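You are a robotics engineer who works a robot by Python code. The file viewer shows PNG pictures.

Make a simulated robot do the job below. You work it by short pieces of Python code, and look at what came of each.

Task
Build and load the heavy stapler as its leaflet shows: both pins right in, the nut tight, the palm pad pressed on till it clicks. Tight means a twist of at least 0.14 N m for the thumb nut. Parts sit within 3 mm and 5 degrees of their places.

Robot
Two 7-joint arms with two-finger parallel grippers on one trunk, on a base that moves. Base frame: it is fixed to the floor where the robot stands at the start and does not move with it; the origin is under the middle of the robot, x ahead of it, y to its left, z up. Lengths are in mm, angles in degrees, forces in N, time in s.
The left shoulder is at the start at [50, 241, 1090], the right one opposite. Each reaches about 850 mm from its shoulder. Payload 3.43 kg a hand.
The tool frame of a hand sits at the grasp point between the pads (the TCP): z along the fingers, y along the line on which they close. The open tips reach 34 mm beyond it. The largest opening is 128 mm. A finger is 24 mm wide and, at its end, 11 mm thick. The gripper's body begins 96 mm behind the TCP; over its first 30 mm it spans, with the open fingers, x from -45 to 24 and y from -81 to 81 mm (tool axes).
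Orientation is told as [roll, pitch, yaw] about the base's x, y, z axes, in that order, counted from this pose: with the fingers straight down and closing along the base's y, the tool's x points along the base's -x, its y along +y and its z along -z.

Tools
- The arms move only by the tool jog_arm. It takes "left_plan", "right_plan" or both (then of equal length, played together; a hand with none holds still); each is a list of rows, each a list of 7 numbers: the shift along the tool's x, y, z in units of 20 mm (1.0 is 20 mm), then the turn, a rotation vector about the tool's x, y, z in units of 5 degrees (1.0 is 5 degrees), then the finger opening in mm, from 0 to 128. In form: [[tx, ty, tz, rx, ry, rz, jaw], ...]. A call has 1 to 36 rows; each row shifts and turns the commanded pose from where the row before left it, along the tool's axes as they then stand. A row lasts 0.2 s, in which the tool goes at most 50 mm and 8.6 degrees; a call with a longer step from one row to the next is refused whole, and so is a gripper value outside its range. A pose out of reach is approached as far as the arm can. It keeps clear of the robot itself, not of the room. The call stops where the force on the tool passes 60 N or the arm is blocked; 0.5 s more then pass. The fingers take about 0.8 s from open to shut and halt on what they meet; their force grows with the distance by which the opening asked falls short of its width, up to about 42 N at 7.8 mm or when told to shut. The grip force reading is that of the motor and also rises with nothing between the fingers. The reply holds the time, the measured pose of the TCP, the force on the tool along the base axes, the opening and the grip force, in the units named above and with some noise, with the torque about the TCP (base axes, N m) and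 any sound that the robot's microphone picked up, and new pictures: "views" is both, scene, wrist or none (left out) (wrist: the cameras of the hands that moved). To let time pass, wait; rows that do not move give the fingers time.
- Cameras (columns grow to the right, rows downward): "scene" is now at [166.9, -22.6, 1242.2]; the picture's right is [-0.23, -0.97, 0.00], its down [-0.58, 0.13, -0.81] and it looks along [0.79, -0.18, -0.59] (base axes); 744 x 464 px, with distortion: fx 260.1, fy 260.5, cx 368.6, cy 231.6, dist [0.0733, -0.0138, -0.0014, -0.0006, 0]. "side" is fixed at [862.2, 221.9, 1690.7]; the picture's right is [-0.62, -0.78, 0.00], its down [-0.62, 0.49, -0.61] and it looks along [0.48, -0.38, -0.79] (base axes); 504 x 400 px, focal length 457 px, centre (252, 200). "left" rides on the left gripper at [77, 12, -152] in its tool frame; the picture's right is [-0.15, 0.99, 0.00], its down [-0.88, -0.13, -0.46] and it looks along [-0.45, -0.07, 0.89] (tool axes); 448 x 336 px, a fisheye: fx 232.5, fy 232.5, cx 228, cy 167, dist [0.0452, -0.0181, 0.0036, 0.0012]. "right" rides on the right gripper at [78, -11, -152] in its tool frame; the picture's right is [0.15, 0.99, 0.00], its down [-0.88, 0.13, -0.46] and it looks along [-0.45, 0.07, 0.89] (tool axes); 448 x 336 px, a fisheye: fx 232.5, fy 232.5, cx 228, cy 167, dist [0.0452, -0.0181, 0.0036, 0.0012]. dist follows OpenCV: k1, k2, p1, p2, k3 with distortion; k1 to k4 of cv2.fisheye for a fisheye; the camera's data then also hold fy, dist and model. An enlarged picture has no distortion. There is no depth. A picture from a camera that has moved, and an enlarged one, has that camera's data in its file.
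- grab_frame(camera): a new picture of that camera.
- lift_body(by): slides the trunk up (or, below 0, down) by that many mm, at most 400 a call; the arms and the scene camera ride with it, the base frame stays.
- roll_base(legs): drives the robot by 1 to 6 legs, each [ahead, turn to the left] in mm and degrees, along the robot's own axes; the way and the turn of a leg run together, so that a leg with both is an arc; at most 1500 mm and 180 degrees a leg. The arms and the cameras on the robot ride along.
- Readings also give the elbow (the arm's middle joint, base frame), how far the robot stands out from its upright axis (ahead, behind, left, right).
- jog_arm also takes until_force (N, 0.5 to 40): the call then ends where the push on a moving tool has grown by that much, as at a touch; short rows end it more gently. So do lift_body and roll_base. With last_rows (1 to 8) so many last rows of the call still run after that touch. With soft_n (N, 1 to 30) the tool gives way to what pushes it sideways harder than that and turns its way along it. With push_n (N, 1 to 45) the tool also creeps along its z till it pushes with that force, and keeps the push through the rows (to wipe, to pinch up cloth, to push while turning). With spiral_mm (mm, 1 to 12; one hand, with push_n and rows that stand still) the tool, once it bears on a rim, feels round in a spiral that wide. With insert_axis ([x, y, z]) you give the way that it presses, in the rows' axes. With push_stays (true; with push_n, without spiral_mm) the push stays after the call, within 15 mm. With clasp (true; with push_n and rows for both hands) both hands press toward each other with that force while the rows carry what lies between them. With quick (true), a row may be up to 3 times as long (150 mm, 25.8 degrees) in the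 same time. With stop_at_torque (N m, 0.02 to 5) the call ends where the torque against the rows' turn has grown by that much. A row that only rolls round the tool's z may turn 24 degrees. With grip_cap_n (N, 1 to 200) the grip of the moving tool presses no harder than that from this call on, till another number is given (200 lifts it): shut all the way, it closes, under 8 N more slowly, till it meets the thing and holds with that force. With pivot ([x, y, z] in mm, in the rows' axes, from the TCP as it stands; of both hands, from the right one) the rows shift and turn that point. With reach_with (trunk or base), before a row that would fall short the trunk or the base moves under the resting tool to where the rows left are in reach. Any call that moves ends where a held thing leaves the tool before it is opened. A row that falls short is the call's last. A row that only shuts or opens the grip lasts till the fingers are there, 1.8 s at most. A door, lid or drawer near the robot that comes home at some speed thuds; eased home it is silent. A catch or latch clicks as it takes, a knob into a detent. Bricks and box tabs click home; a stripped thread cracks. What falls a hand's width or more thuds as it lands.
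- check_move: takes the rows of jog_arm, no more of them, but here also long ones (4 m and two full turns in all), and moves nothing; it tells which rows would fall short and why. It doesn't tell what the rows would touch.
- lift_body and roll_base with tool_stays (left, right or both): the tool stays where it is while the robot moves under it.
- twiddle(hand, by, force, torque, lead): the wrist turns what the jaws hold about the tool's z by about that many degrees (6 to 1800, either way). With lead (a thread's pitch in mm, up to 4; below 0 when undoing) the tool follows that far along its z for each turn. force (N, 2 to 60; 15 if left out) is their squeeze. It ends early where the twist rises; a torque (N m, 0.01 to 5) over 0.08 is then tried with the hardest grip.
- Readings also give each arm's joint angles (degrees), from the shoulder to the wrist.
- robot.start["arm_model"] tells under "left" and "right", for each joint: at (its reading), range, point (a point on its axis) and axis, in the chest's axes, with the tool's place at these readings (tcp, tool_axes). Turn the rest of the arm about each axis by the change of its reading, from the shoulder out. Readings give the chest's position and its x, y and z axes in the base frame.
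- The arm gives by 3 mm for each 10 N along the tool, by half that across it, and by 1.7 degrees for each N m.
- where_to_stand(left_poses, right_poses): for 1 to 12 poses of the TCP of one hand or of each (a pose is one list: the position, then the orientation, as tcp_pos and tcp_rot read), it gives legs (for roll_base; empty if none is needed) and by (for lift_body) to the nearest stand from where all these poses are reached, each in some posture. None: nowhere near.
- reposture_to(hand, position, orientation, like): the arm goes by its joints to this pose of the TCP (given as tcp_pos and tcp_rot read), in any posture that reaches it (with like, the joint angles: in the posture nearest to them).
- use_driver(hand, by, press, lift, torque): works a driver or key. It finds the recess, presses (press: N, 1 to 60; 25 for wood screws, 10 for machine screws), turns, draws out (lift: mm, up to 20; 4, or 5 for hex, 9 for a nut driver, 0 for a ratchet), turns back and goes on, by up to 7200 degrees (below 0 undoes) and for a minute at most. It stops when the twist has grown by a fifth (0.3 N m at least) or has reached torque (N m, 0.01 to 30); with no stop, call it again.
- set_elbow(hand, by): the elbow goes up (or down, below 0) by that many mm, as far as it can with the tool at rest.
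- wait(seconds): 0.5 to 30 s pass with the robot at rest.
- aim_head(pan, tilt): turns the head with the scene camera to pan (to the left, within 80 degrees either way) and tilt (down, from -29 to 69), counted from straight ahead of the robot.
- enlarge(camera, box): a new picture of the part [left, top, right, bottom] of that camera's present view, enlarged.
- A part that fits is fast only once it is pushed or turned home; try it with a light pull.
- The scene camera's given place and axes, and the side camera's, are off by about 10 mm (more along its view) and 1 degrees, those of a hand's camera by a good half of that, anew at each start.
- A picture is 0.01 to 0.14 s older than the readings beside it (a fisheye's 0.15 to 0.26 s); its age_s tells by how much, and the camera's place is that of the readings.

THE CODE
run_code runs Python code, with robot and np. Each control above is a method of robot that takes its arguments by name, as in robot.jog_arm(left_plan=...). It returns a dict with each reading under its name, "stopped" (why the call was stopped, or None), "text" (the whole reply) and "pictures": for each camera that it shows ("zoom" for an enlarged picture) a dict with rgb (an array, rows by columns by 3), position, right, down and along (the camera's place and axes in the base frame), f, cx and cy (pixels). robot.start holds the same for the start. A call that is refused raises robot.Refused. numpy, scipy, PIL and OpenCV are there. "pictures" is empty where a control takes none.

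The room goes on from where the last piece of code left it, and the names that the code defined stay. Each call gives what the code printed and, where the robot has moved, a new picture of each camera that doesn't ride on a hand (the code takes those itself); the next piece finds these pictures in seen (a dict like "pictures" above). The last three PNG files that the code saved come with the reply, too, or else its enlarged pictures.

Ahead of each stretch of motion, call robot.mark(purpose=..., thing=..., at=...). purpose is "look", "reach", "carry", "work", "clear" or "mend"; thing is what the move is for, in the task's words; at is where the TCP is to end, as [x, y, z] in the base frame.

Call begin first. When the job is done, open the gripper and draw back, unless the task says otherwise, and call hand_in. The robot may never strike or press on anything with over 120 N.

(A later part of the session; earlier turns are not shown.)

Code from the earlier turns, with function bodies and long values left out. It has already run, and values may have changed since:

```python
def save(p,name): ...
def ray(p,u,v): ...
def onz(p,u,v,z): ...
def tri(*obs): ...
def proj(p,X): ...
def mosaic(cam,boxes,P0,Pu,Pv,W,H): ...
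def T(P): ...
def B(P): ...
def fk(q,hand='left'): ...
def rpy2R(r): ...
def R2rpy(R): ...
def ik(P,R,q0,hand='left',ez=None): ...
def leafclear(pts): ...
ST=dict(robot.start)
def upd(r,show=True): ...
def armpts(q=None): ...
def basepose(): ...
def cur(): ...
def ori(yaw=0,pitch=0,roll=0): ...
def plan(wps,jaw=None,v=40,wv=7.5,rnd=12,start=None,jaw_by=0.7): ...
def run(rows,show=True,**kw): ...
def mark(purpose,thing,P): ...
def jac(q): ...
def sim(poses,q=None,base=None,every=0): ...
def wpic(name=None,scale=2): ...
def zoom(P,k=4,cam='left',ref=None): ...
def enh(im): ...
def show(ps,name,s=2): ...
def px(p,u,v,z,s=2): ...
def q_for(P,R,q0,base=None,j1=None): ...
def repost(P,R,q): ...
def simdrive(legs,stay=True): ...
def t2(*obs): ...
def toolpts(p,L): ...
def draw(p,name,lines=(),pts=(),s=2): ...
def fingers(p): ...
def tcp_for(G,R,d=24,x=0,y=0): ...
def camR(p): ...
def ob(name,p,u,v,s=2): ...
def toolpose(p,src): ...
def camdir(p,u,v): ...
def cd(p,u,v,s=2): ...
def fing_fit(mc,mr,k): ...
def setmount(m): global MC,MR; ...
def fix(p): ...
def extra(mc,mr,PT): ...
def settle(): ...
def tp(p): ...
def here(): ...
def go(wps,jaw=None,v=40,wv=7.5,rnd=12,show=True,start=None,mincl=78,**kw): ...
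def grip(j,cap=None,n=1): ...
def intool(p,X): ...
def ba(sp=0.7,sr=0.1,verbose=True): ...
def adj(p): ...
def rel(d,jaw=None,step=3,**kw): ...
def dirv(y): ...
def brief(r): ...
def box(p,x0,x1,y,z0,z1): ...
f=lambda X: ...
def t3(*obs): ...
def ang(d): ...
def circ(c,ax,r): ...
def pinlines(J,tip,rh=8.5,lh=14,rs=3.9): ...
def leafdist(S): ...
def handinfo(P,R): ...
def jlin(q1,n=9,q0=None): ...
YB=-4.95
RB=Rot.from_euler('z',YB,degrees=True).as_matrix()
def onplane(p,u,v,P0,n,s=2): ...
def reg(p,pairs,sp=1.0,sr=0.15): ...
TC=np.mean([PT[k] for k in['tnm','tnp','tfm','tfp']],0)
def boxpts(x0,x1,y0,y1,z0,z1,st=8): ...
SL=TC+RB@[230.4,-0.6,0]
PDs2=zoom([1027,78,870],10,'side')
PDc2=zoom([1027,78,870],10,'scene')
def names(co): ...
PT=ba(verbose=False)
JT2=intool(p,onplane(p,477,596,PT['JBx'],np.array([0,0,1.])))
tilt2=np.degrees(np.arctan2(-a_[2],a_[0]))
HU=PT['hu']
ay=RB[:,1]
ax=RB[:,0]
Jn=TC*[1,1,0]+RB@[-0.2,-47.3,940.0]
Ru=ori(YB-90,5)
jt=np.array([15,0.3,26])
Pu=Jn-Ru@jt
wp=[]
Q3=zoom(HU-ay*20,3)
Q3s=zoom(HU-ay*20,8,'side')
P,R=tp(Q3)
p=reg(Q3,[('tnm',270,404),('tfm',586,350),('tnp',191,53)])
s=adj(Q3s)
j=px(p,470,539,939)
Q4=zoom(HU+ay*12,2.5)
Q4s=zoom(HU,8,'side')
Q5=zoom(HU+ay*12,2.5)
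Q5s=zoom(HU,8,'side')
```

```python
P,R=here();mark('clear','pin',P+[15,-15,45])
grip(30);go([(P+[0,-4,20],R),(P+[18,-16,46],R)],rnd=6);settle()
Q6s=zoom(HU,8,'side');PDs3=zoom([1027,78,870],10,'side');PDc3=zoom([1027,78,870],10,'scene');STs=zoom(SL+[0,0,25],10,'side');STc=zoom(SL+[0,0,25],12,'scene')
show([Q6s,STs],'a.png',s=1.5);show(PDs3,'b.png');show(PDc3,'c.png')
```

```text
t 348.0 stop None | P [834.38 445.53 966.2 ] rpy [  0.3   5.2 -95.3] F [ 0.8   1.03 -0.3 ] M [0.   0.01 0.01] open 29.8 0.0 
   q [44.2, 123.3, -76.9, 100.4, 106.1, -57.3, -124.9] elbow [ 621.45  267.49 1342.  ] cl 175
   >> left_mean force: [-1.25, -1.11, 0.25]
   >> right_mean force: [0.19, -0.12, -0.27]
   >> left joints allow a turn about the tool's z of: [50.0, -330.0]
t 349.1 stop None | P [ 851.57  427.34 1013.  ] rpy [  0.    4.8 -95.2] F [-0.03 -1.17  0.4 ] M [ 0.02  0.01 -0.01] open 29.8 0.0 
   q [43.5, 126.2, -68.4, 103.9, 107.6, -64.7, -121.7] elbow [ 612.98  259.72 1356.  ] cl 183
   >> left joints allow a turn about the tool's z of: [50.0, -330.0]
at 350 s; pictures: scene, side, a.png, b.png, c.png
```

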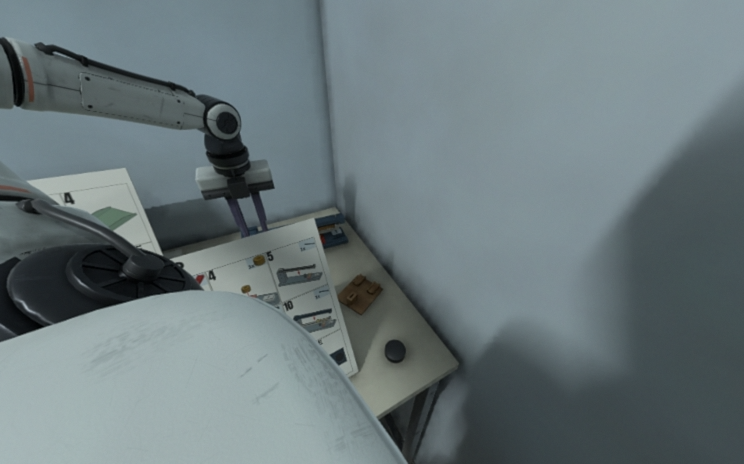

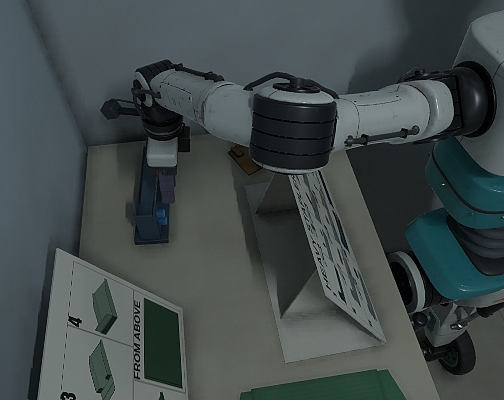

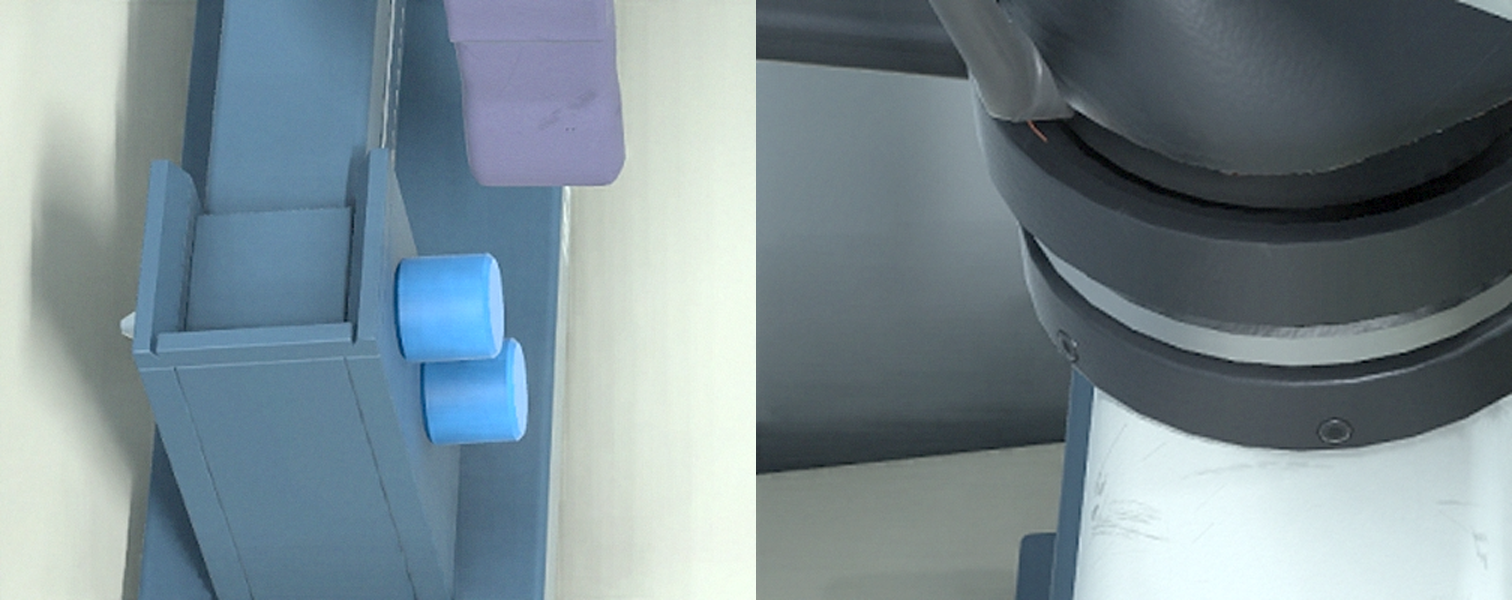

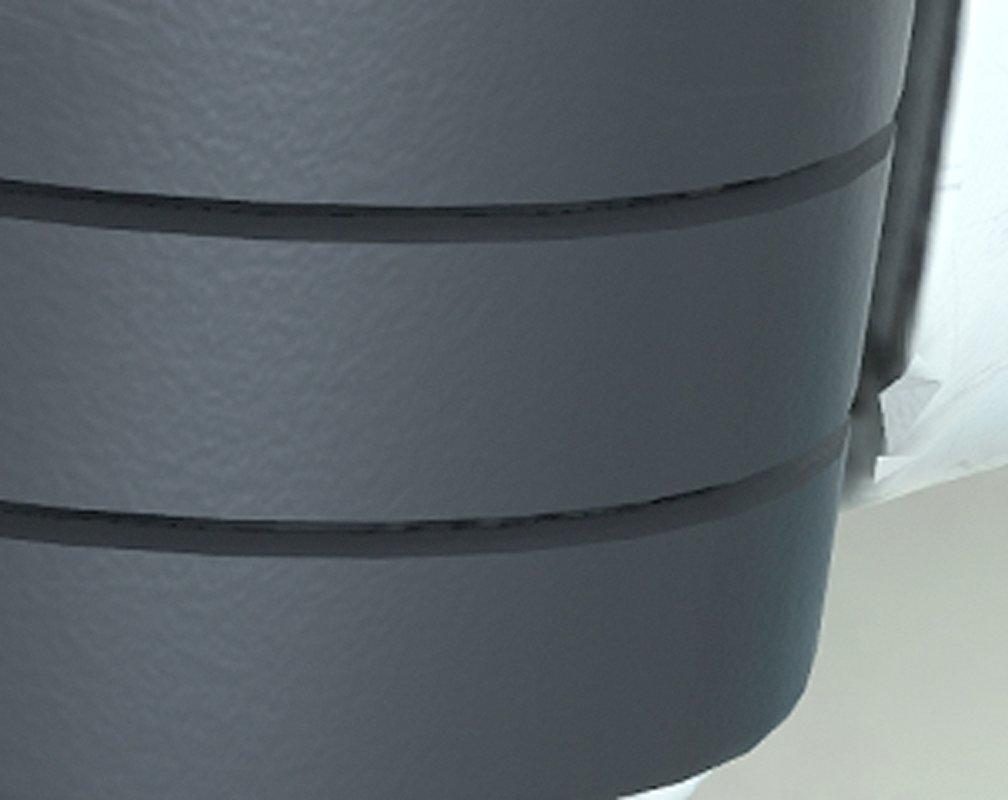

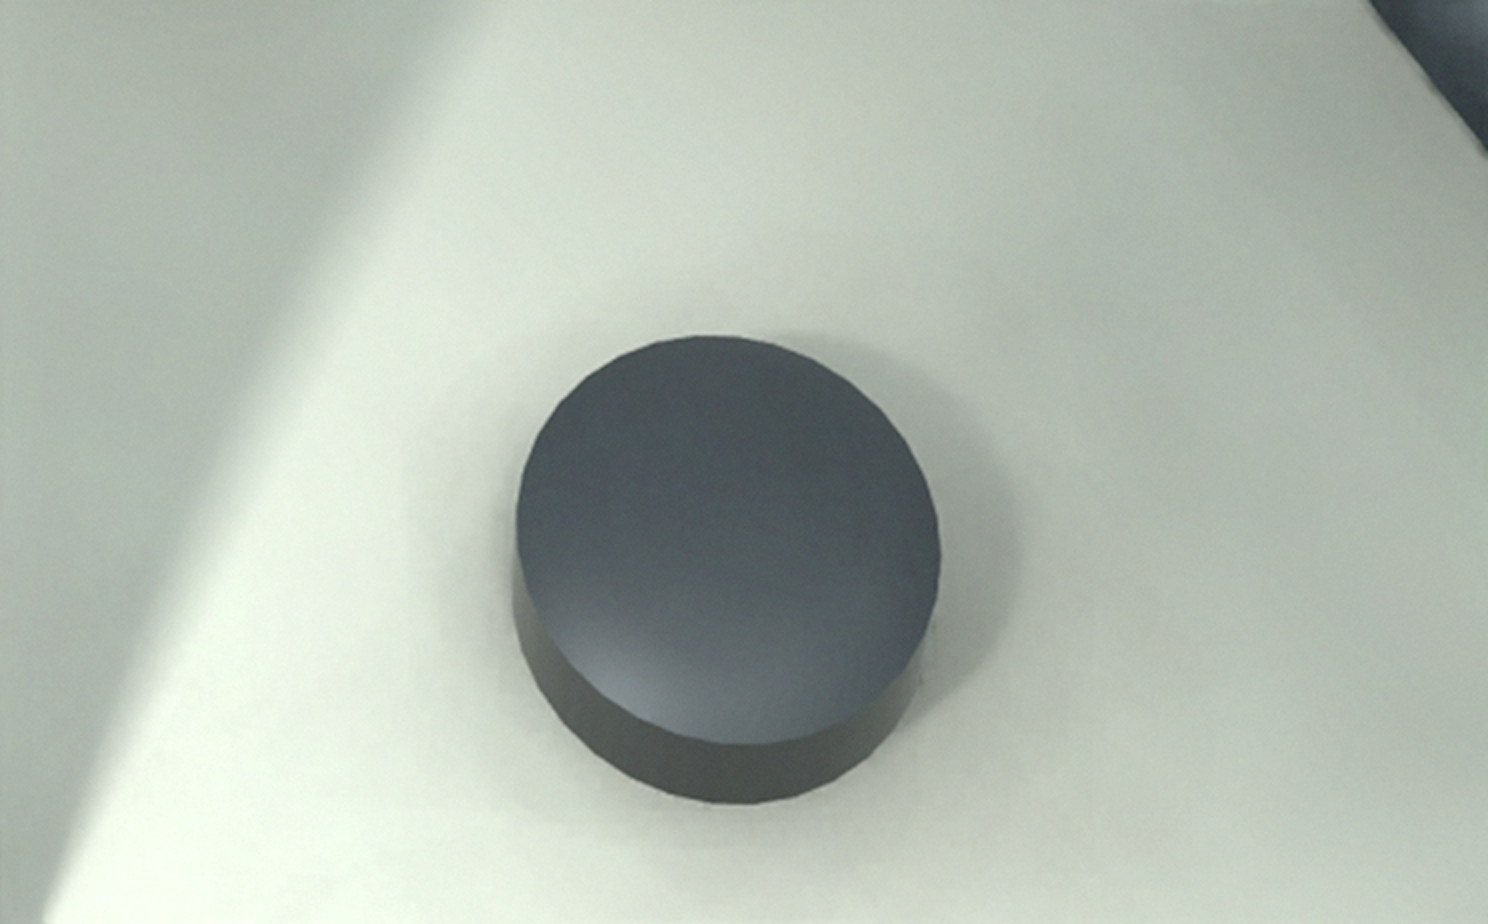

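```python
show(PDs2,'a.png');show(STc,'b.png')
for yaw in(0,30,60,90):
  for j1,q0 in((120,[120,50,-140,110,70,-70,50]),(135,[135,50,-140,110,70,-70,50]),(105,[105,50,-140,110,70,-70,50]),(-60,[-60,140,30,110,70,-40,50])):
    P=np.array([1027,78,897.]);q,e=q_for(P,ori(yaw),q0,j1=j1);print(yaw,q.round(),round(e,1),round(leafclear(armpts(q))),armpts(q)[3].round(),handinfo(P,ori(yaw)))
```

```text
0 [ 119.   55. -147.  129.   82.  -55.   61.] 0.0 102 [ 892.  279. 1306.] umax 1073 wmax 144 zmin 863 leaf 58
0 [ 119.   55. -147.  129.   82.  -55.   61.] 0.1 102 [ 892.  279. 1306.] umax 1073 wmax 144 zmin 863 leaf 58
0 [ 105.   64. -129.  129.   79.  -66.   59.] 0.0 75 [ 870.  298. 1257.] umax 1073 wmax 144 zmin 863 leaf 58
0 [-60. 125.  32. 129.  83. -54.  61.] 0.0 104 [ 893.  278. 1309.] umax 1073 wmax 144 zmin 863 leaf 58
30 [ 119.   55. -147.  129.   82.  -55.   91.] 0.0 102 [ 892.  279. 1306.] umax 1081 wmax 147 zmin 863 leaf 36
30 [ 119.   55. -147.  129.   82.  -55.   91.] 0.1 102 [ 892.  279. 1306.] umax 1081 wmax 147 zmin 863 leaf 36
30 [ 105.   64. -129.  129.   79.  -66.   89.] 0.0 75 [ 870.  298. 1257.] umax 1081 wmax 147 zmin 863 leaf 36
30 [-60. 125.  32. 129.  83. -54.  91.] 0.0 104 [ 893.  278. 1309.] umax 1081 wmax 147 zmin 863 leaf 36
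60 [ 119.   55. -147.  129.   82.  -55.  121.] 0.0 102 [ 892.  279. 1306.] umax 1096 wmax 132 zmin 863 leaf 39
60 [ 119.   55. -147.  129.   82.  -55.  121.] 0.1 102 [ 892.  279. 1306.] umax 1096 wmax 132 zmin 863 leaf 39
60 [ 105.   64. -129.  129.   79.  -66.  119.] 0.0 75 [ 870.  298. 1257.] umax 1096 wmax 132 zmin 863 leaf 39
60 [-60. 125.  32. 129.  83. -54. 121.] 0.0 104 [ 893.  278. 1309.] umax 1096 wmax 132 zmin 863 leaf 39
90 [ 119.   55. -147.  129.   82.  -55.  151.] 0.0 102 [ 892.  279. 1306.] umax 1093 wmax 124 zmin 863 leaf 43
90 [ 119.   55. -147.  129.   82.  -55.  151.] 0.1 102 [ 892.  279. 1306.] umax 1093 wmax 124 zmin 863 leaf 43
90 [ 105.   64. -129.  129.   79.  -66.  149.] 0.0 75 [ 870.  298. 1257.] umax 1093 wmax 124 zmin 863 leaf 43
90 [-60. 125.  32. 129.  83. -54. 151.] 0.0 104 [ 893.  278. 1309.] umax 1093 wmax 124 zmin 863 leaf 43
at 350 s; pictures: a.png, b.png
```

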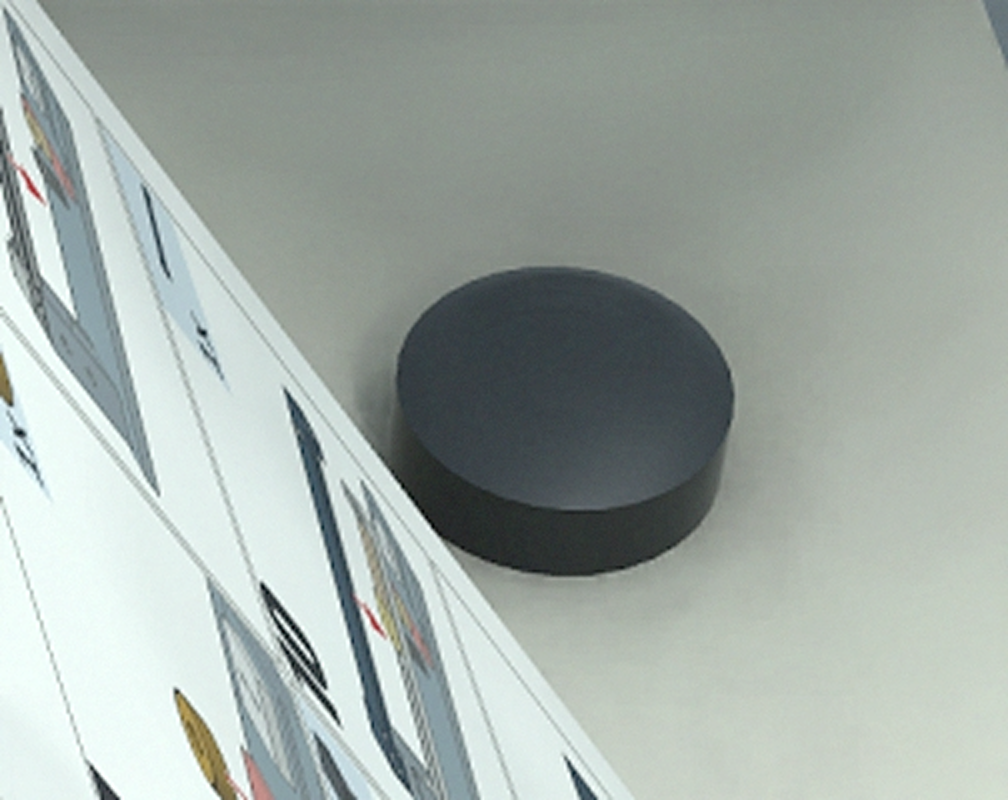

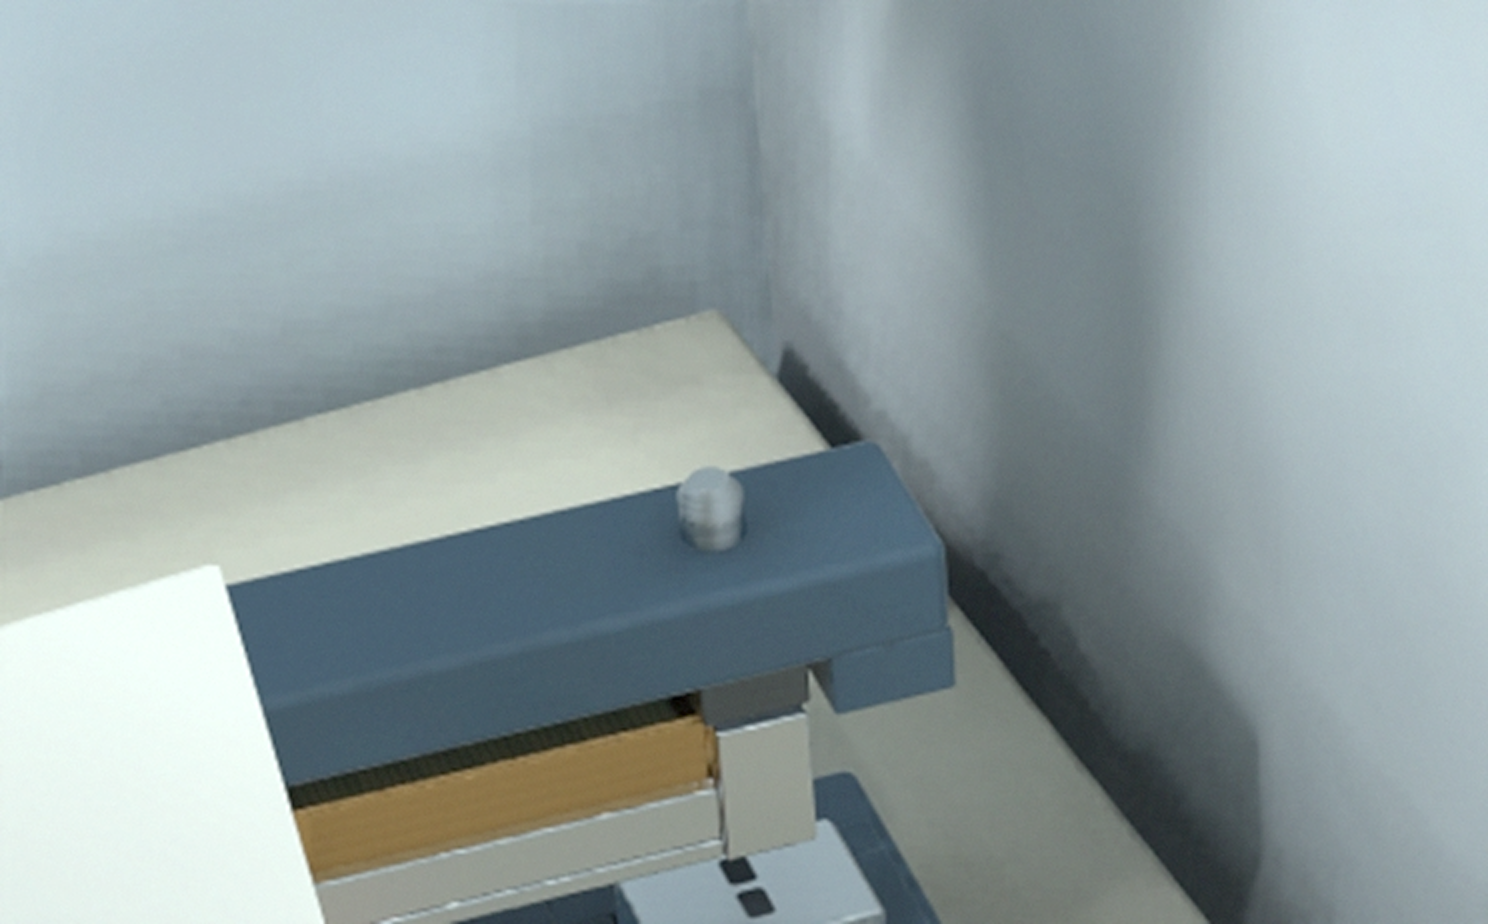

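```python
s=adj(PDs2);fb=px(s,566,575,860.5);vd=fb-T(s['position']);vd[2]=0;vd/=np.linalg.norm(vd);ft=onplane(s,566,511,fb,vd);print(fb,ft)
PC=px(s,566,388,ft[2]);print(PC,np.linalg.norm(px(s,397,380,ft[2])-px(s,735,396,ft[2])),px(adj(PDc2),728,539,ft[2]))
Rp=ori(-5);Pg=np.r_[PC[:2],897.5]
for via,yaw,q0,j1 in(((1055,290,1050),-15,[-20,120,0,110,110,-60,0],-15),((1055,290,1050),-15,[120,70,-140,110,90,-80,0],125)):
    via=np.array(via,float);qv,e=q_for(via,ori(yaw),q0,j1=j1);print(qv,e);jlin(qv,7)
    wg=[((1058,160,1040),ori(-8)),(Pg+[8,8,95],Rp),(Pg+[0,0,35],Rp)]
    rows,poses=plan(wg,start=(via,ori(yaw)));q=sim(poses,q=qv,every=2);print([handinfo(*x).split()[-1] for x in poses])
    q=sim(plan([(Pg,Rp)],start=poses[-1])[1],q=q)
    wk=[(Pg+[0,0,30],Rp),(Pg+[12,10,100],Rp),((1060,170,1040),Rp),((1064,380,1025),Rp),((1066,463,1000),Rp)]
    rows,poses=plan(wk,start=(Pg,Rp));q=sim(poses,q=q,every=3);print([handinfo(*x).split()[-1] for x in poses])
```

```text
[1008.2    76.85  860.5 ] [1008.66   78.06  871.78]
[1029.07   72.99  871.78] 42.03831600785253 [1029.29   75.15  871.78]
[-14.98 136.77 -14.23 102.62 135.93 -56.15 -23.53] 0.0003125588098019209
[ 852.  427. 1013.] [  0.   5. -95.] [ 613.  259. 1357.] 183 umax 919 wmax 523 zmin 978 leaf 146
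[ 876.  425. 1038.] [  2.   6. -80.] [ 634.  255. 1383.] 194 umax 944 wmax 520 zmin 1002 leaf 143
[ 908.  415. 1058.] [  4.   6. -66.] [ 660.  251. 1405.] 203 umax 976 wmax 508 zmin 1021 leaf 131
[ 945.  398. 1070.] [  5.   4. -52.] [ 691.  247. 1423.] 208 umax 1009 wmax 484 zmin 1032 leaf 107
[ 984.  370. 1072.] [  5.   2. -40.] [ 726.  244. 1435.] 212 umax 1042 wmax 448 zmin 1035 leaf 78
[1022.  333. 1065.] [  3.   1. -27.] [ 764.  240. 1441.] 209 umax 1072 wmax 401 zmin 1029 leaf 67
[1056.  287. 1049.] [ -0.   0. -15.] [ 803.  235. 1440.] 200 umax 1106 wmax 357 zmin 1015 leaf 75
0 [1055.  272. 1049.] [-15. 138. -13. 105. 136. -54. -20.] err 0.0 el [ 806.  232. 1447.] cl 197 min 197
2 [1057.  198. 1043.] [-17. 146.  -8. 116. 139. -48.  -6.] err 0.0 el [ 825.  200. 1470.] cl 190 min 190
4 [1049.  127. 1020.] [-21. 147.   2. 125. 130. -43.  16.] err 0.0 el [ 845.  196. 1466.] cl 192 min 190
6 [1034.   78.  971.] [-33. 147.  11. 131. 114. -37.  40.] err 0.0 el [ 889.  199. 1441.] cl 184 min 184
8 [1029.   73.  933.] [-41. 147.  12. 131. 102. -33.  51.] err 0.0 el [ 918.  201. 1417.] cl 167 min 167
['76', '68', '59', '58', '66', '85', '81', '75', '71']
2 [1029.   73.  898.] [-49. 147.  13. 129.  92. -31.  58.] err 0.0 el [ 942.  204. 1390.] cl 151 min 151
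0 [1029.   73.  914.] [-45. 146.  13. 130.  96. -33.  55.] err 0.0 el [ 929.  207. 1400.] cl 157 min 157
3 [1046.  104. 1008.] [-27. 136.  13. 127. 115. -51.  33.] err 0.1 el [ 847.  238. 1426.] cl 189 min 157
6 [1061.  206. 1037.] [-17. 125.   4. 114. 117. -64.  13.] err 0.0 el [ 795.  273. 1398.] cl 181 min 157
9 [1063.  318. 1029.] [-16. 118.  -1.  97. 116. -69.  -6.] err 0.1 el [ 779.  295. 1363.] cl 179 min 157
12 [1065.  427. 1011.] [-32. 114.   6.  72. 120. -72. -27.] err 0.2 el [ 804.  305. 1331.] cl 162 min 157
14 [1066.  463. 1000.] [-42. 115.  11.  61. 124. -72. -35.] err 0.0 el [ 824.  304. 1318.] cl 156 min 156
['63', '77', '86', '82', '63', '56', '54', '56', '77', '96', '113', '139', '167', '188', '198']
[ 125.     84.82 -117.42  102.62   94.56  -96.63   -4.48] 3.765658916252569e-05
[ 852.  427. 1013.] [  0.   5. -95.] [ 613.  259. 1357.] 183 umax 919 wmax 523 zmin 978 leaf 146
[876. 393. 979.] [  2.  -3. -79.] [ 610.  277. 1307.] 154 umax 942 wmax 513 zmin 943 leaf 128
[913. 358. 960.] [ -1.  -9. -64.] [ 626.  293. 1265.] 125 umax 978 wmax 493 zmin 925 leaf 106
[955. 327. 959.] [ -5. -10. -52.] [ 654.  307. 1235.] 104 umax 1018 wmax 463 zmin 921 leaf 76
[995. 303. 974.] [ -7.  -8. -40.] [ 691.  316. 1223.] 96 umax 1054 wmax 428 zmin 936 leaf 48
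[1030.  290. 1005.] [ -6.  -4. -29.] [ 728.  322. 1227.] 99 umax 1082 wmax 389 zmin 967 leaf 47
[1056.  287. 1049.] [  0.   0. -15.] [ 759.  322. 1249.] 113 umax 1106 wmax 357 zmin 1015 leaf 75
0 [1055.  272. 1049.] [ 125.   84. -117.  105.   95.  -96.   -0.] err 0.0 el [ 761.  325. 1251.] cl 114 min 114
2 [1057.  198. 1043.] [ 124.   79. -118.  116.   98.  -92.   18.] err 0.0 el [ 783.  322. 1264.] cl 123 min 114
4 [1049.  127. 1020.] [ 120.   73. -119.  125.   97.  -85.   36.] err 0.0 el [ 816.  315. 1278.] cl 132 min 114
6 [1034.   78.  971.] [ 114.   66. -122.  131.   90.  -76.   50.] err 0.0 el [ 851.  306. 1278.] cl 117 min 114
8 [1029.   73.  933.] [ 109.   65. -125.  131.   84.  -71.   53.] err 0.0 el [ 863.  303. 1267.] cl 96 min 96
['76', '68', '59', '58', '66', '85', '81', '75', '71']
2 [1029.   73.  898.] [ 104.   63. -128.  129.   79.  -67.   55.] err 0.0 el [ 874.  299. 1257.] cl 76 min 76
0 [1029.   73.  914.] [ 106.   64. -127.  130.   81.  -69.   54.] err 0.0 el [ 868.  301. 1262.] cl 85 min 85
3 [1046.  104. 1008.] [ 119.   70. -120.  127.   96.  -82.   43.] err 0.0 el [ 831.  311. 1283.] cl 134 min 85
6 [1061.  206. 1037.] [ 124.   79. -119.  114.   97.  -91.   21.] err 0.0 el [ 783.  322. 1264.] cl 123 min 85
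9 [1063.  318. 1029.] [ 124.   84. -120.   97.   94.  -93.    0.] err 0.0 el [ 763.  325. 1250.] cl 114 min 85
12 [1065.  427. 1011.] [ 119.   80. -123.   72.   96.  -88.  -22.] err 0.1 el [ 783.  323. 1256.] cl 118 min 85
14 [1066.  463. 1000.] [ 115.   76. -124.   61.  100.  -85.  -30.] err 0.0 el [ 802.  320. 1259.] cl 120 min 85
['63', '77', '86', '82', '63', '56', '54', '56', '77', '96', '113', '139', '167', '188', '198']
at 350 s; pictures: none, as the robot has not moved
```

```python
via=np.array([1055,290,1045.]);qv,e=q_for(via,ori(-15),[-18,112,10,102,105,-75,0],j1=-17);print(qv,e);jlin(qv,6)
Pg=np.array([1029.1,73.6,897.5]);wg=[((1060,160,1036),ori(-8)),(Pg+[8,8,92],Rp),(Pg+[0,0,32],Rp)]
rows,poses=plan(wg,start=(via,ori(-15)));q=sim(poses,q=qv);q=sim(plan([(Pg,Rp)],start=poses[-1])[1],q=q)
if e<0.5 and leafclear(armpts(q))>100 and q[0]>-62:
    mark('reach','palm pad',Pg);repost(via,ori(-15),qv);go(wg,jaw=58);settle()
    w=wpic();G1=zoom(PC,2.5,ref=w);G1c=zoom(PC,8,'scene');print(tp(w)[0])
    circ=lambda c,r:np.array([c+[r*np.cos(a),r*np.sin(a),0] for a in np.linspace(0,2*np.pi,49)])
    draw(fix(G1),'a.png',lines=[circ(PC,21)]+fingers(fix(G1)))
```

```text
[-17.   102.4   16.6  102.77 101.42 -86.64  -5.75] 8.853697996820217e-05
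[ 852.  427. 1013.] [  0.   5. -95.] [ 613.  259. 1357.] 183 umax 919 wmax 523 zmin 978 leaf 146
[ 913.  410. 1033.] [ -0.   7. -82.] [ 655.  275. 1363.] 182 umax 985 wmax 504 zmin 998 leaf 126
[ 968.  381. 1041.] [  1.   7. -68.] [ 693.  289. 1357.] 177 umax 1042 wmax 474 zmin 1006 leaf 97
[1010.  345. 1042.] [  2.   5. -53.] [ 724.  301. 1342.] 168 umax 1081 wmax 435 zmin 1006 leaf 62
[1040.  311. 1042.] [  2.   3. -35.] [ 746.  310. 1319.] 156 umax 1099 wmax 390 zmin 1007 leaf 59
[1056.  287. 1044.] [ -0.   0. -15.] [ 757.  316. 1294.] 140 umax 1106 wmax 357 zmin 1010 leaf 74
8 [1029.   74.  930.] [-48. 131.  25. 131.  92. -50.  54.] err 0.0 el [ 893.  262. 1356.] cl 139 min 139
2 [1029.   74.  898.] [-55. 133.  24. 129.  86. -46.  58.] err 0.0 el [ 913.  257. 1341.] cl 124 min 124
t 352.7 stop None | P [1054.9   290.52 1044.3 ] rpy [  0.1   0.  -14.8] F [-0.06 -0.5   0.1 ] M [0.01 0.   0.01] open 29.8 0.1 
   q [-17.2, 102.1, 17.1, 102.5, 101.0, -87.2, -5.7] elbow [ 754.76  315.57 1293.1 ] cl 139
t 354.9 stop None | P [1028.57   73.87  931.7 ] rpy [-0.4  0.2 -5.2] F [-0.5   0.06  0.2 ] M [-0.02  0.01 -0.01] open 57.8 0.1 
   q [-47.8, 129.6, 25.0, 130.7, 92.5, -51.4, 52.4] elbow [ 887.93  263.15 1354.9 ] cl 137
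   >> left joints allow a turn about the tool's z of: [220.0, -120.0]
[1026.86   75.08  931.41]
at 355 s; pictures: scene, side, a.png
```

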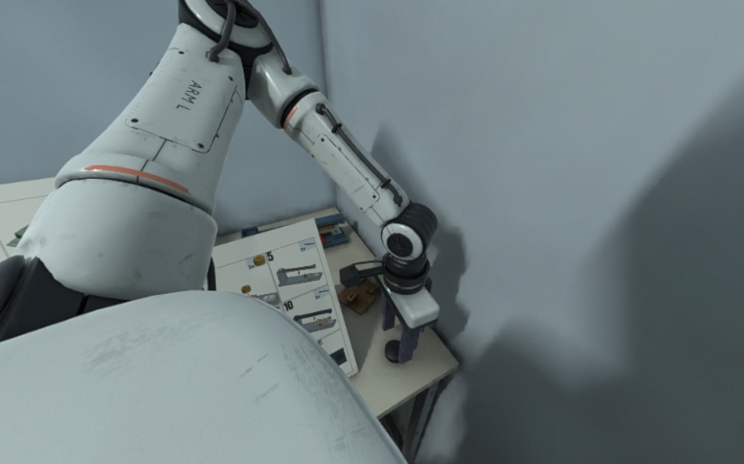

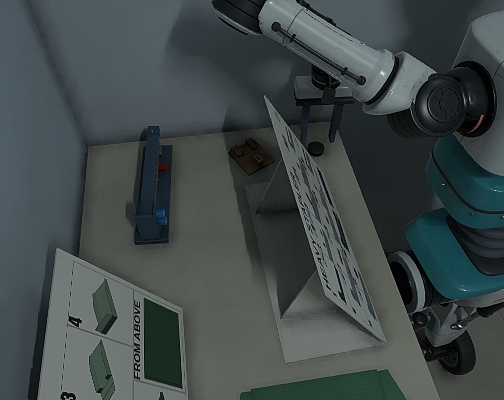

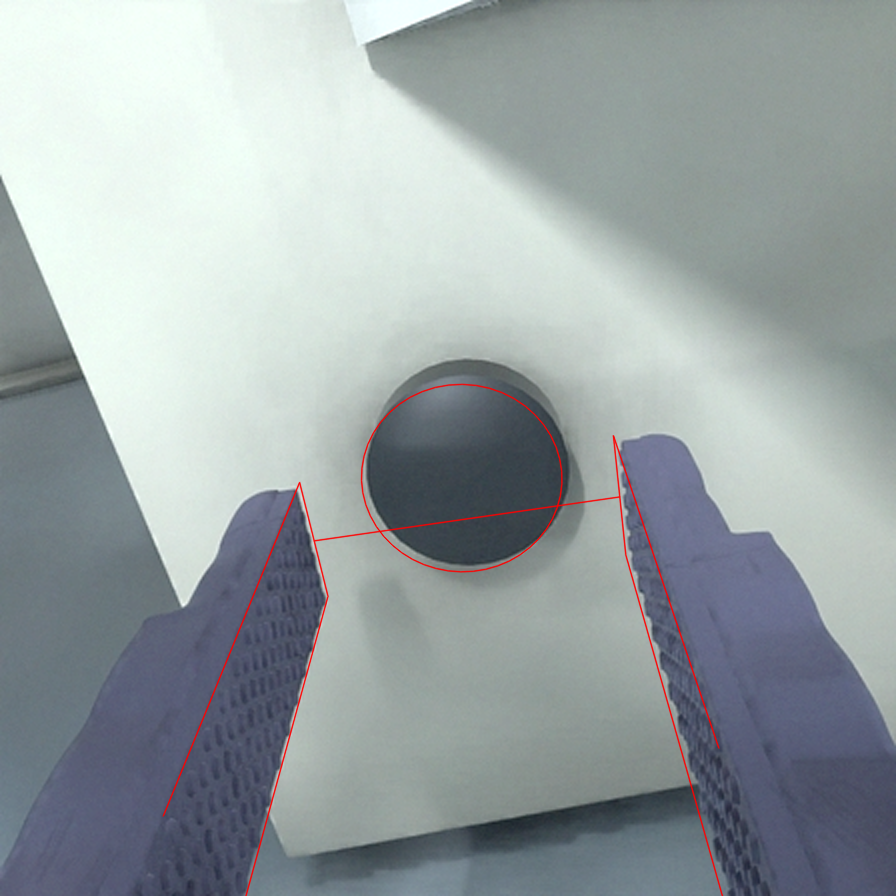

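```python
c=px(fix(G1),468,470,872);P,R=tp(G1);print(c,P);Pg=np.r_[c[:2],896.5]
r=go([(Pg,Rp)],v=15,start=(P,R),until_force=4);settle()
G2=zoom(PC,3);G2c=zoom(PC,8,'scene');G2s=zoom(PC,8,'side');print(tp(G2)[0]);draw(fix(G2),'a.png',lines=[circ(c,21)]+fingers(fix(G2)));show([G2c,G2s],'b.png',s=1.3)
```

```text
[1026.83   75.07  872.  ] [1026.86   75.08  931.41]
t 357.2 stop None | P [1029.14   73.27  895.  ] rpy [ 0.1  0.  -5.2] F [0.52 0.3  0.4 ] M [-0.02 -0.01  0.01] open 57.8 0.0 
   q [-54.7, 132.1, 24.4, 129.0, 85.6, -47.0, 57.4] elbow [ 911.48  258.09 1336.2 ] cl 121
   >> left joints allow a turn about the tool's z of: [230.0, -110.0]
[1027.42   74.    897.38]
at 358 s; pictures: scene, side, a.png, b.png
```

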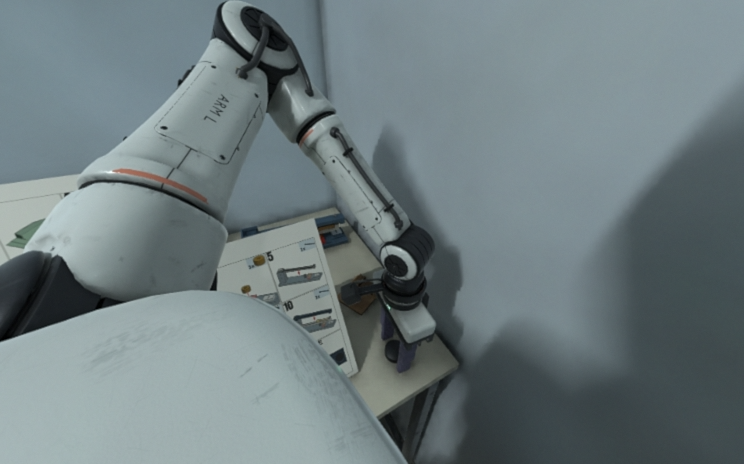

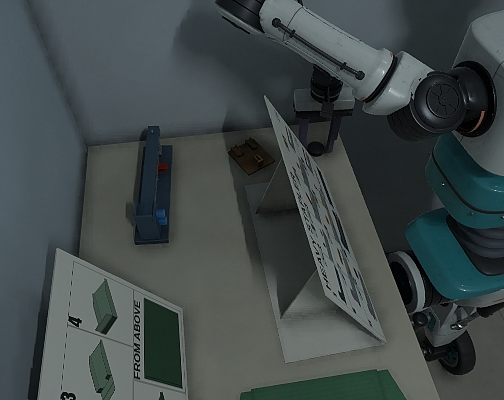

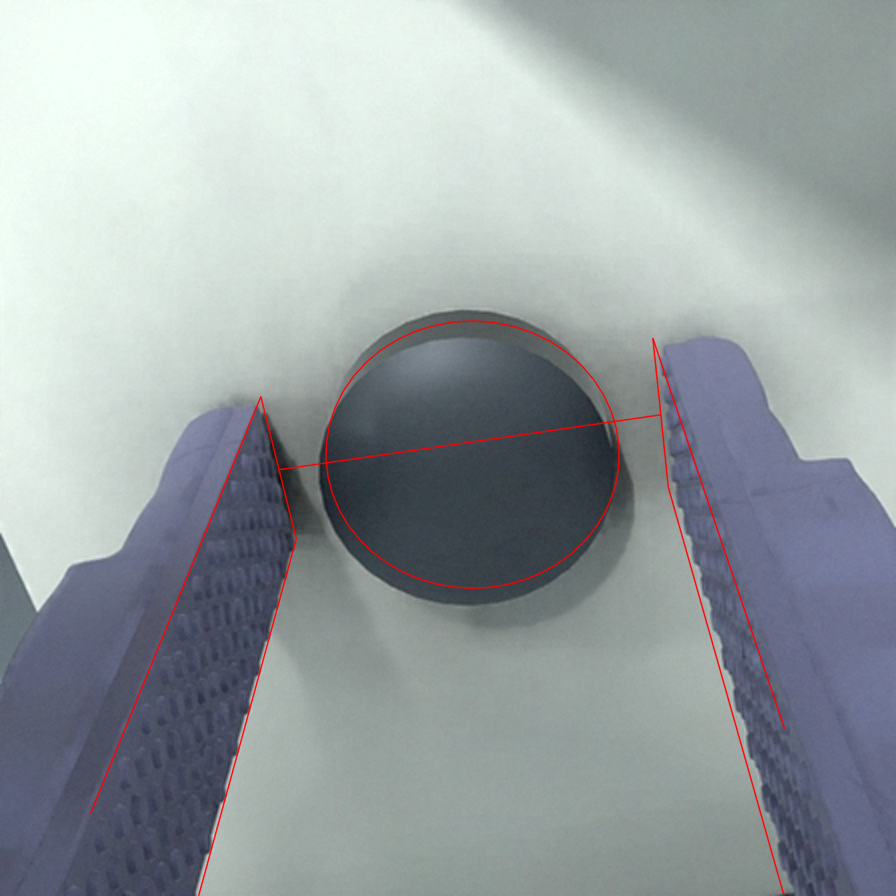

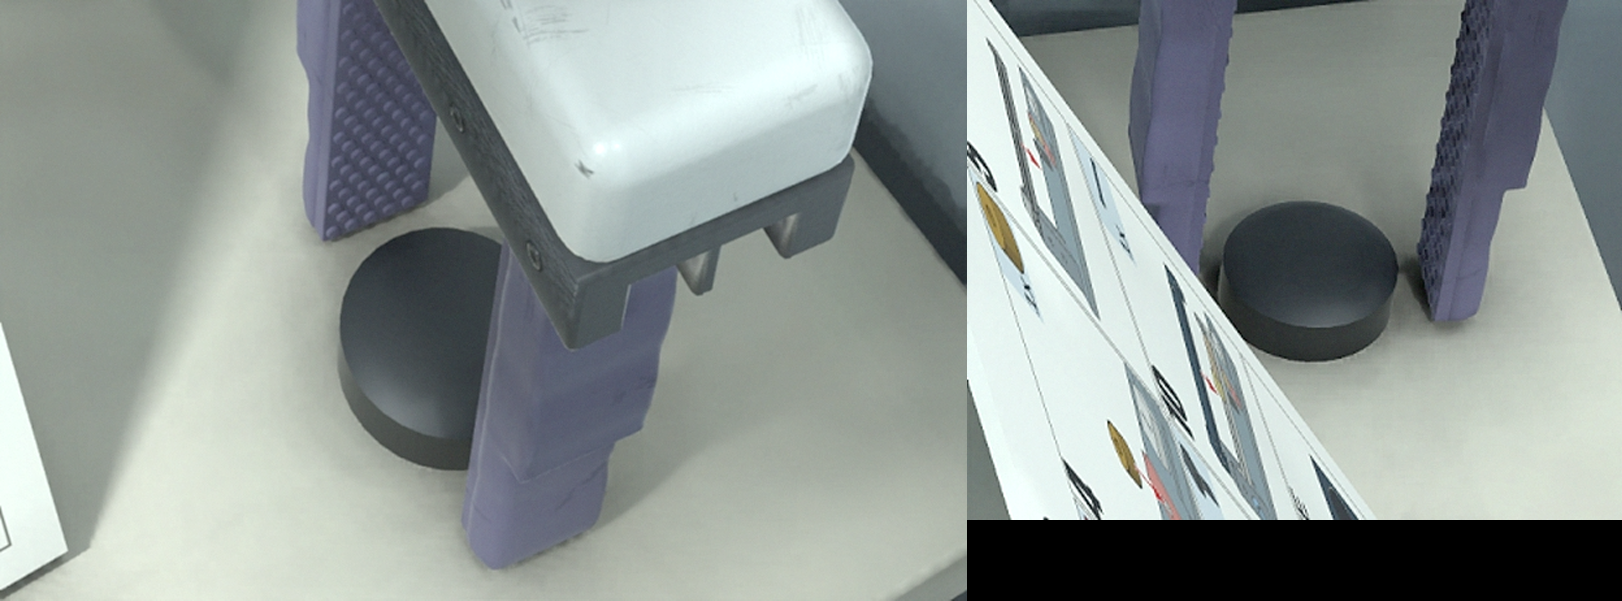

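```python
r=run(rel([1.2,0,0.3],jaw=0)+[[0,0,0,0,0,0,0]],grip_cap_n=45);settle();print(ST['left_opening'],ST['left_finger_force'],ST['left_wrist_force'])
G3=zoom(PC,4);G3c=zoom(PC,8,'scene');G3s=zoom(PC,8,'side');print(tp(G3)[0]);show(G3,'a.png');show(G3s,'b.png')
```

```text
t 358.8 stop None | P [1030.53   72.45  896.9 ] rpy [ 0.  -0.1 -5.2] F [-0.03 -0.36 -1.1 ] M [-0.01 -0.   -0.01] open 40.3 41.9 
   q [-54.7, 132.2, 24.5, 128.7, 85.8, -46.9, 57.1] elbow [ 909.34  256.19 1335.9 ] cl 121
   >> left joints allow a turn about the tool's z of: [230.0, -110.0]
40.3 42.1 [-1.1, 0.0, 0.3]
[1029.96   73.52  897.02]
at 359 s; pictures: scene, side, a.png, b.png
```

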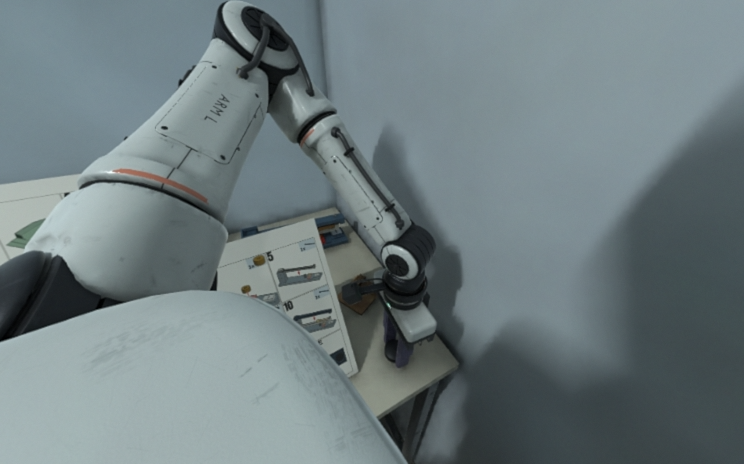

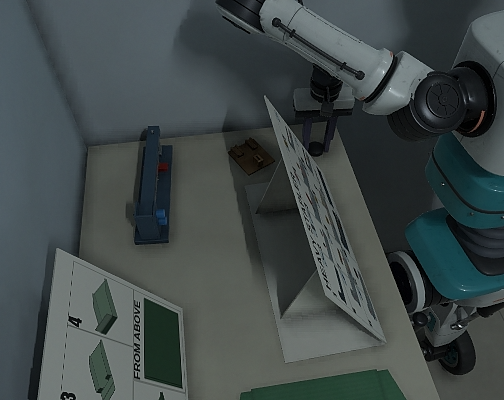

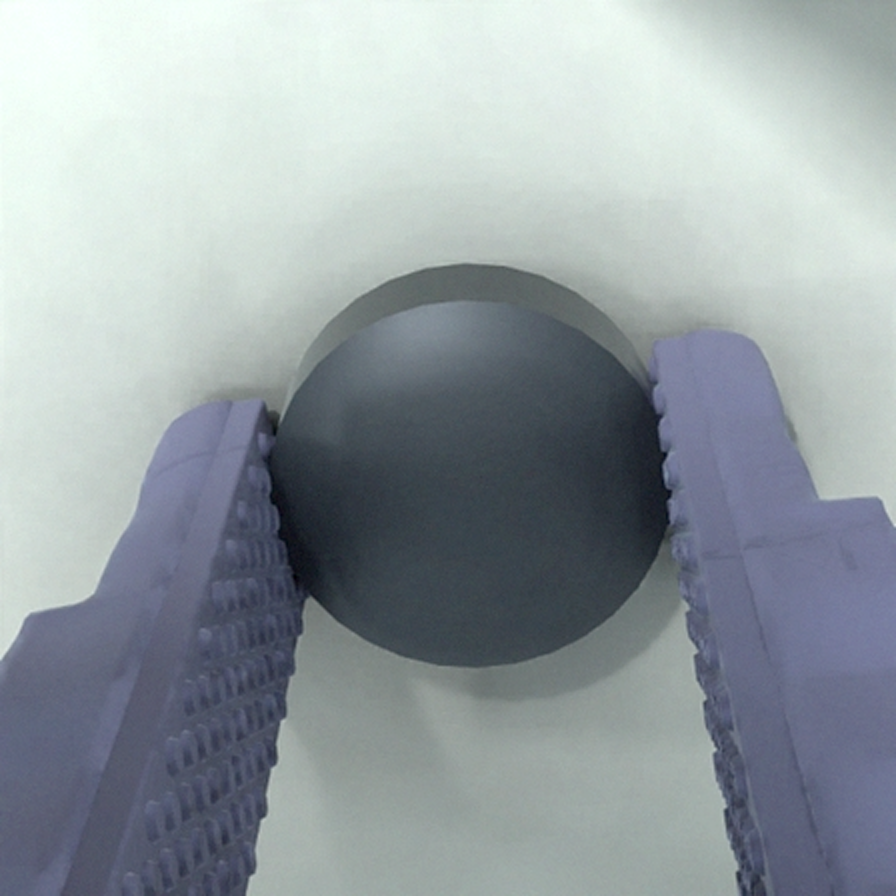

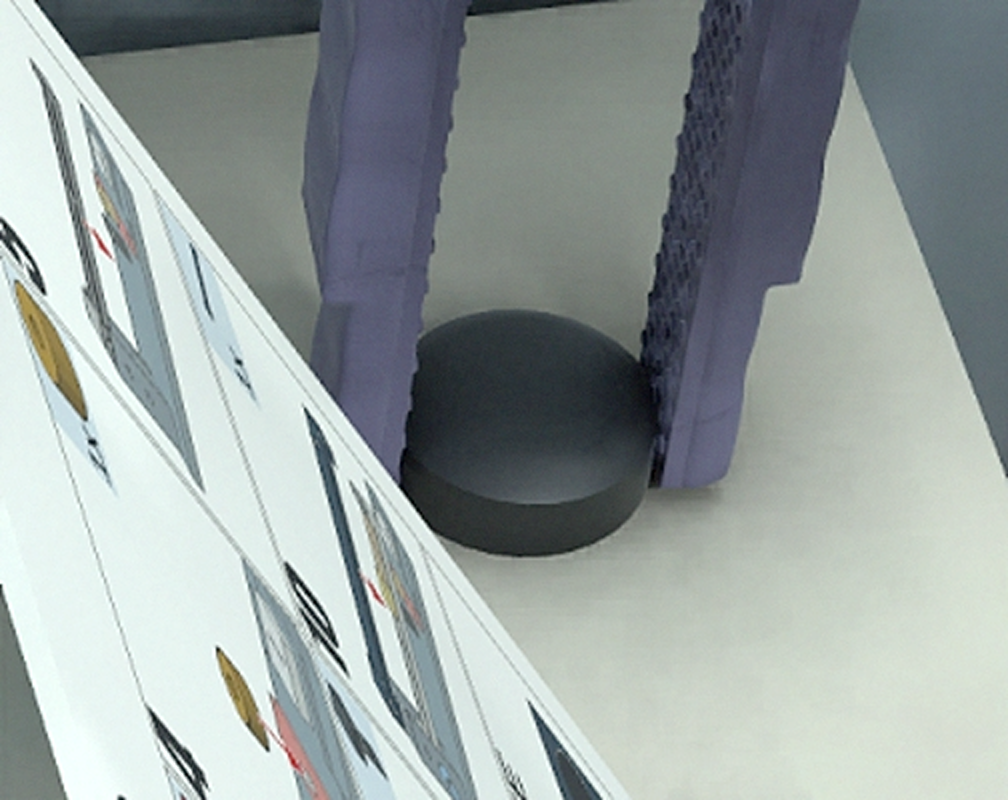

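```python
p=fix(G3);padT=intool(p,px(p,472,483,872.5));print(padT,np.linalg.norm(px(p,466,301,872.5)-px(p,474,667,872.5)))
STs=zoom(SL+[0,0,25],10,'side');STc=zoom(SL+[0,0,25],12,'scene')
SD=TC*[1,1,0]+RB@[230.4,0,952];RP=ori(YB);Ppad=SD+[0,0,11.5+4]-RP@padT;print(Ppad)
P,R=here();wk=[(P+[0,0,30],R),(P+[14,10,100],R),((1062,170,1038),RP),((1070,350,1020),RP),(Ppad+RB@[10,-42,6],RP)]
mark('carry','palm pad',Ppad-[0,0,12]);go(wk);settle()
G4=zoom(SD,4);G4s=zoom(SD,8,'side');G4c=zoom(SD,10,'scene');print(tp(G4)[0]);show(G4,'a.png');show(STs,'b.png');show(G4c,'c.png')
```

```text
[ 1.57  0.63 24.52] 42.24618299245785
[1068.05  462.81  992.02]
t 362.3 stop None | P [1073.54  420.45  996.8 ] rpy [ 0.  -0.3 -5. ] F [-0.53 -0.07 -1.5 ] M [ 0.   -0.01  0.  ] open 40.3 42.4 
   q [-39.1, 109.1, 19.7, 71.7, 111.3, -75.4, -23.0] elbow [ 801.1   313.87 1303.1 ] cl 145
   >> left joints allow a turn about the tool's z of: [150.0, -220.0]
[1072.37  419.52  997.46]
at 363 s; pictures: scene, side, a.png, b.png, c.png
```

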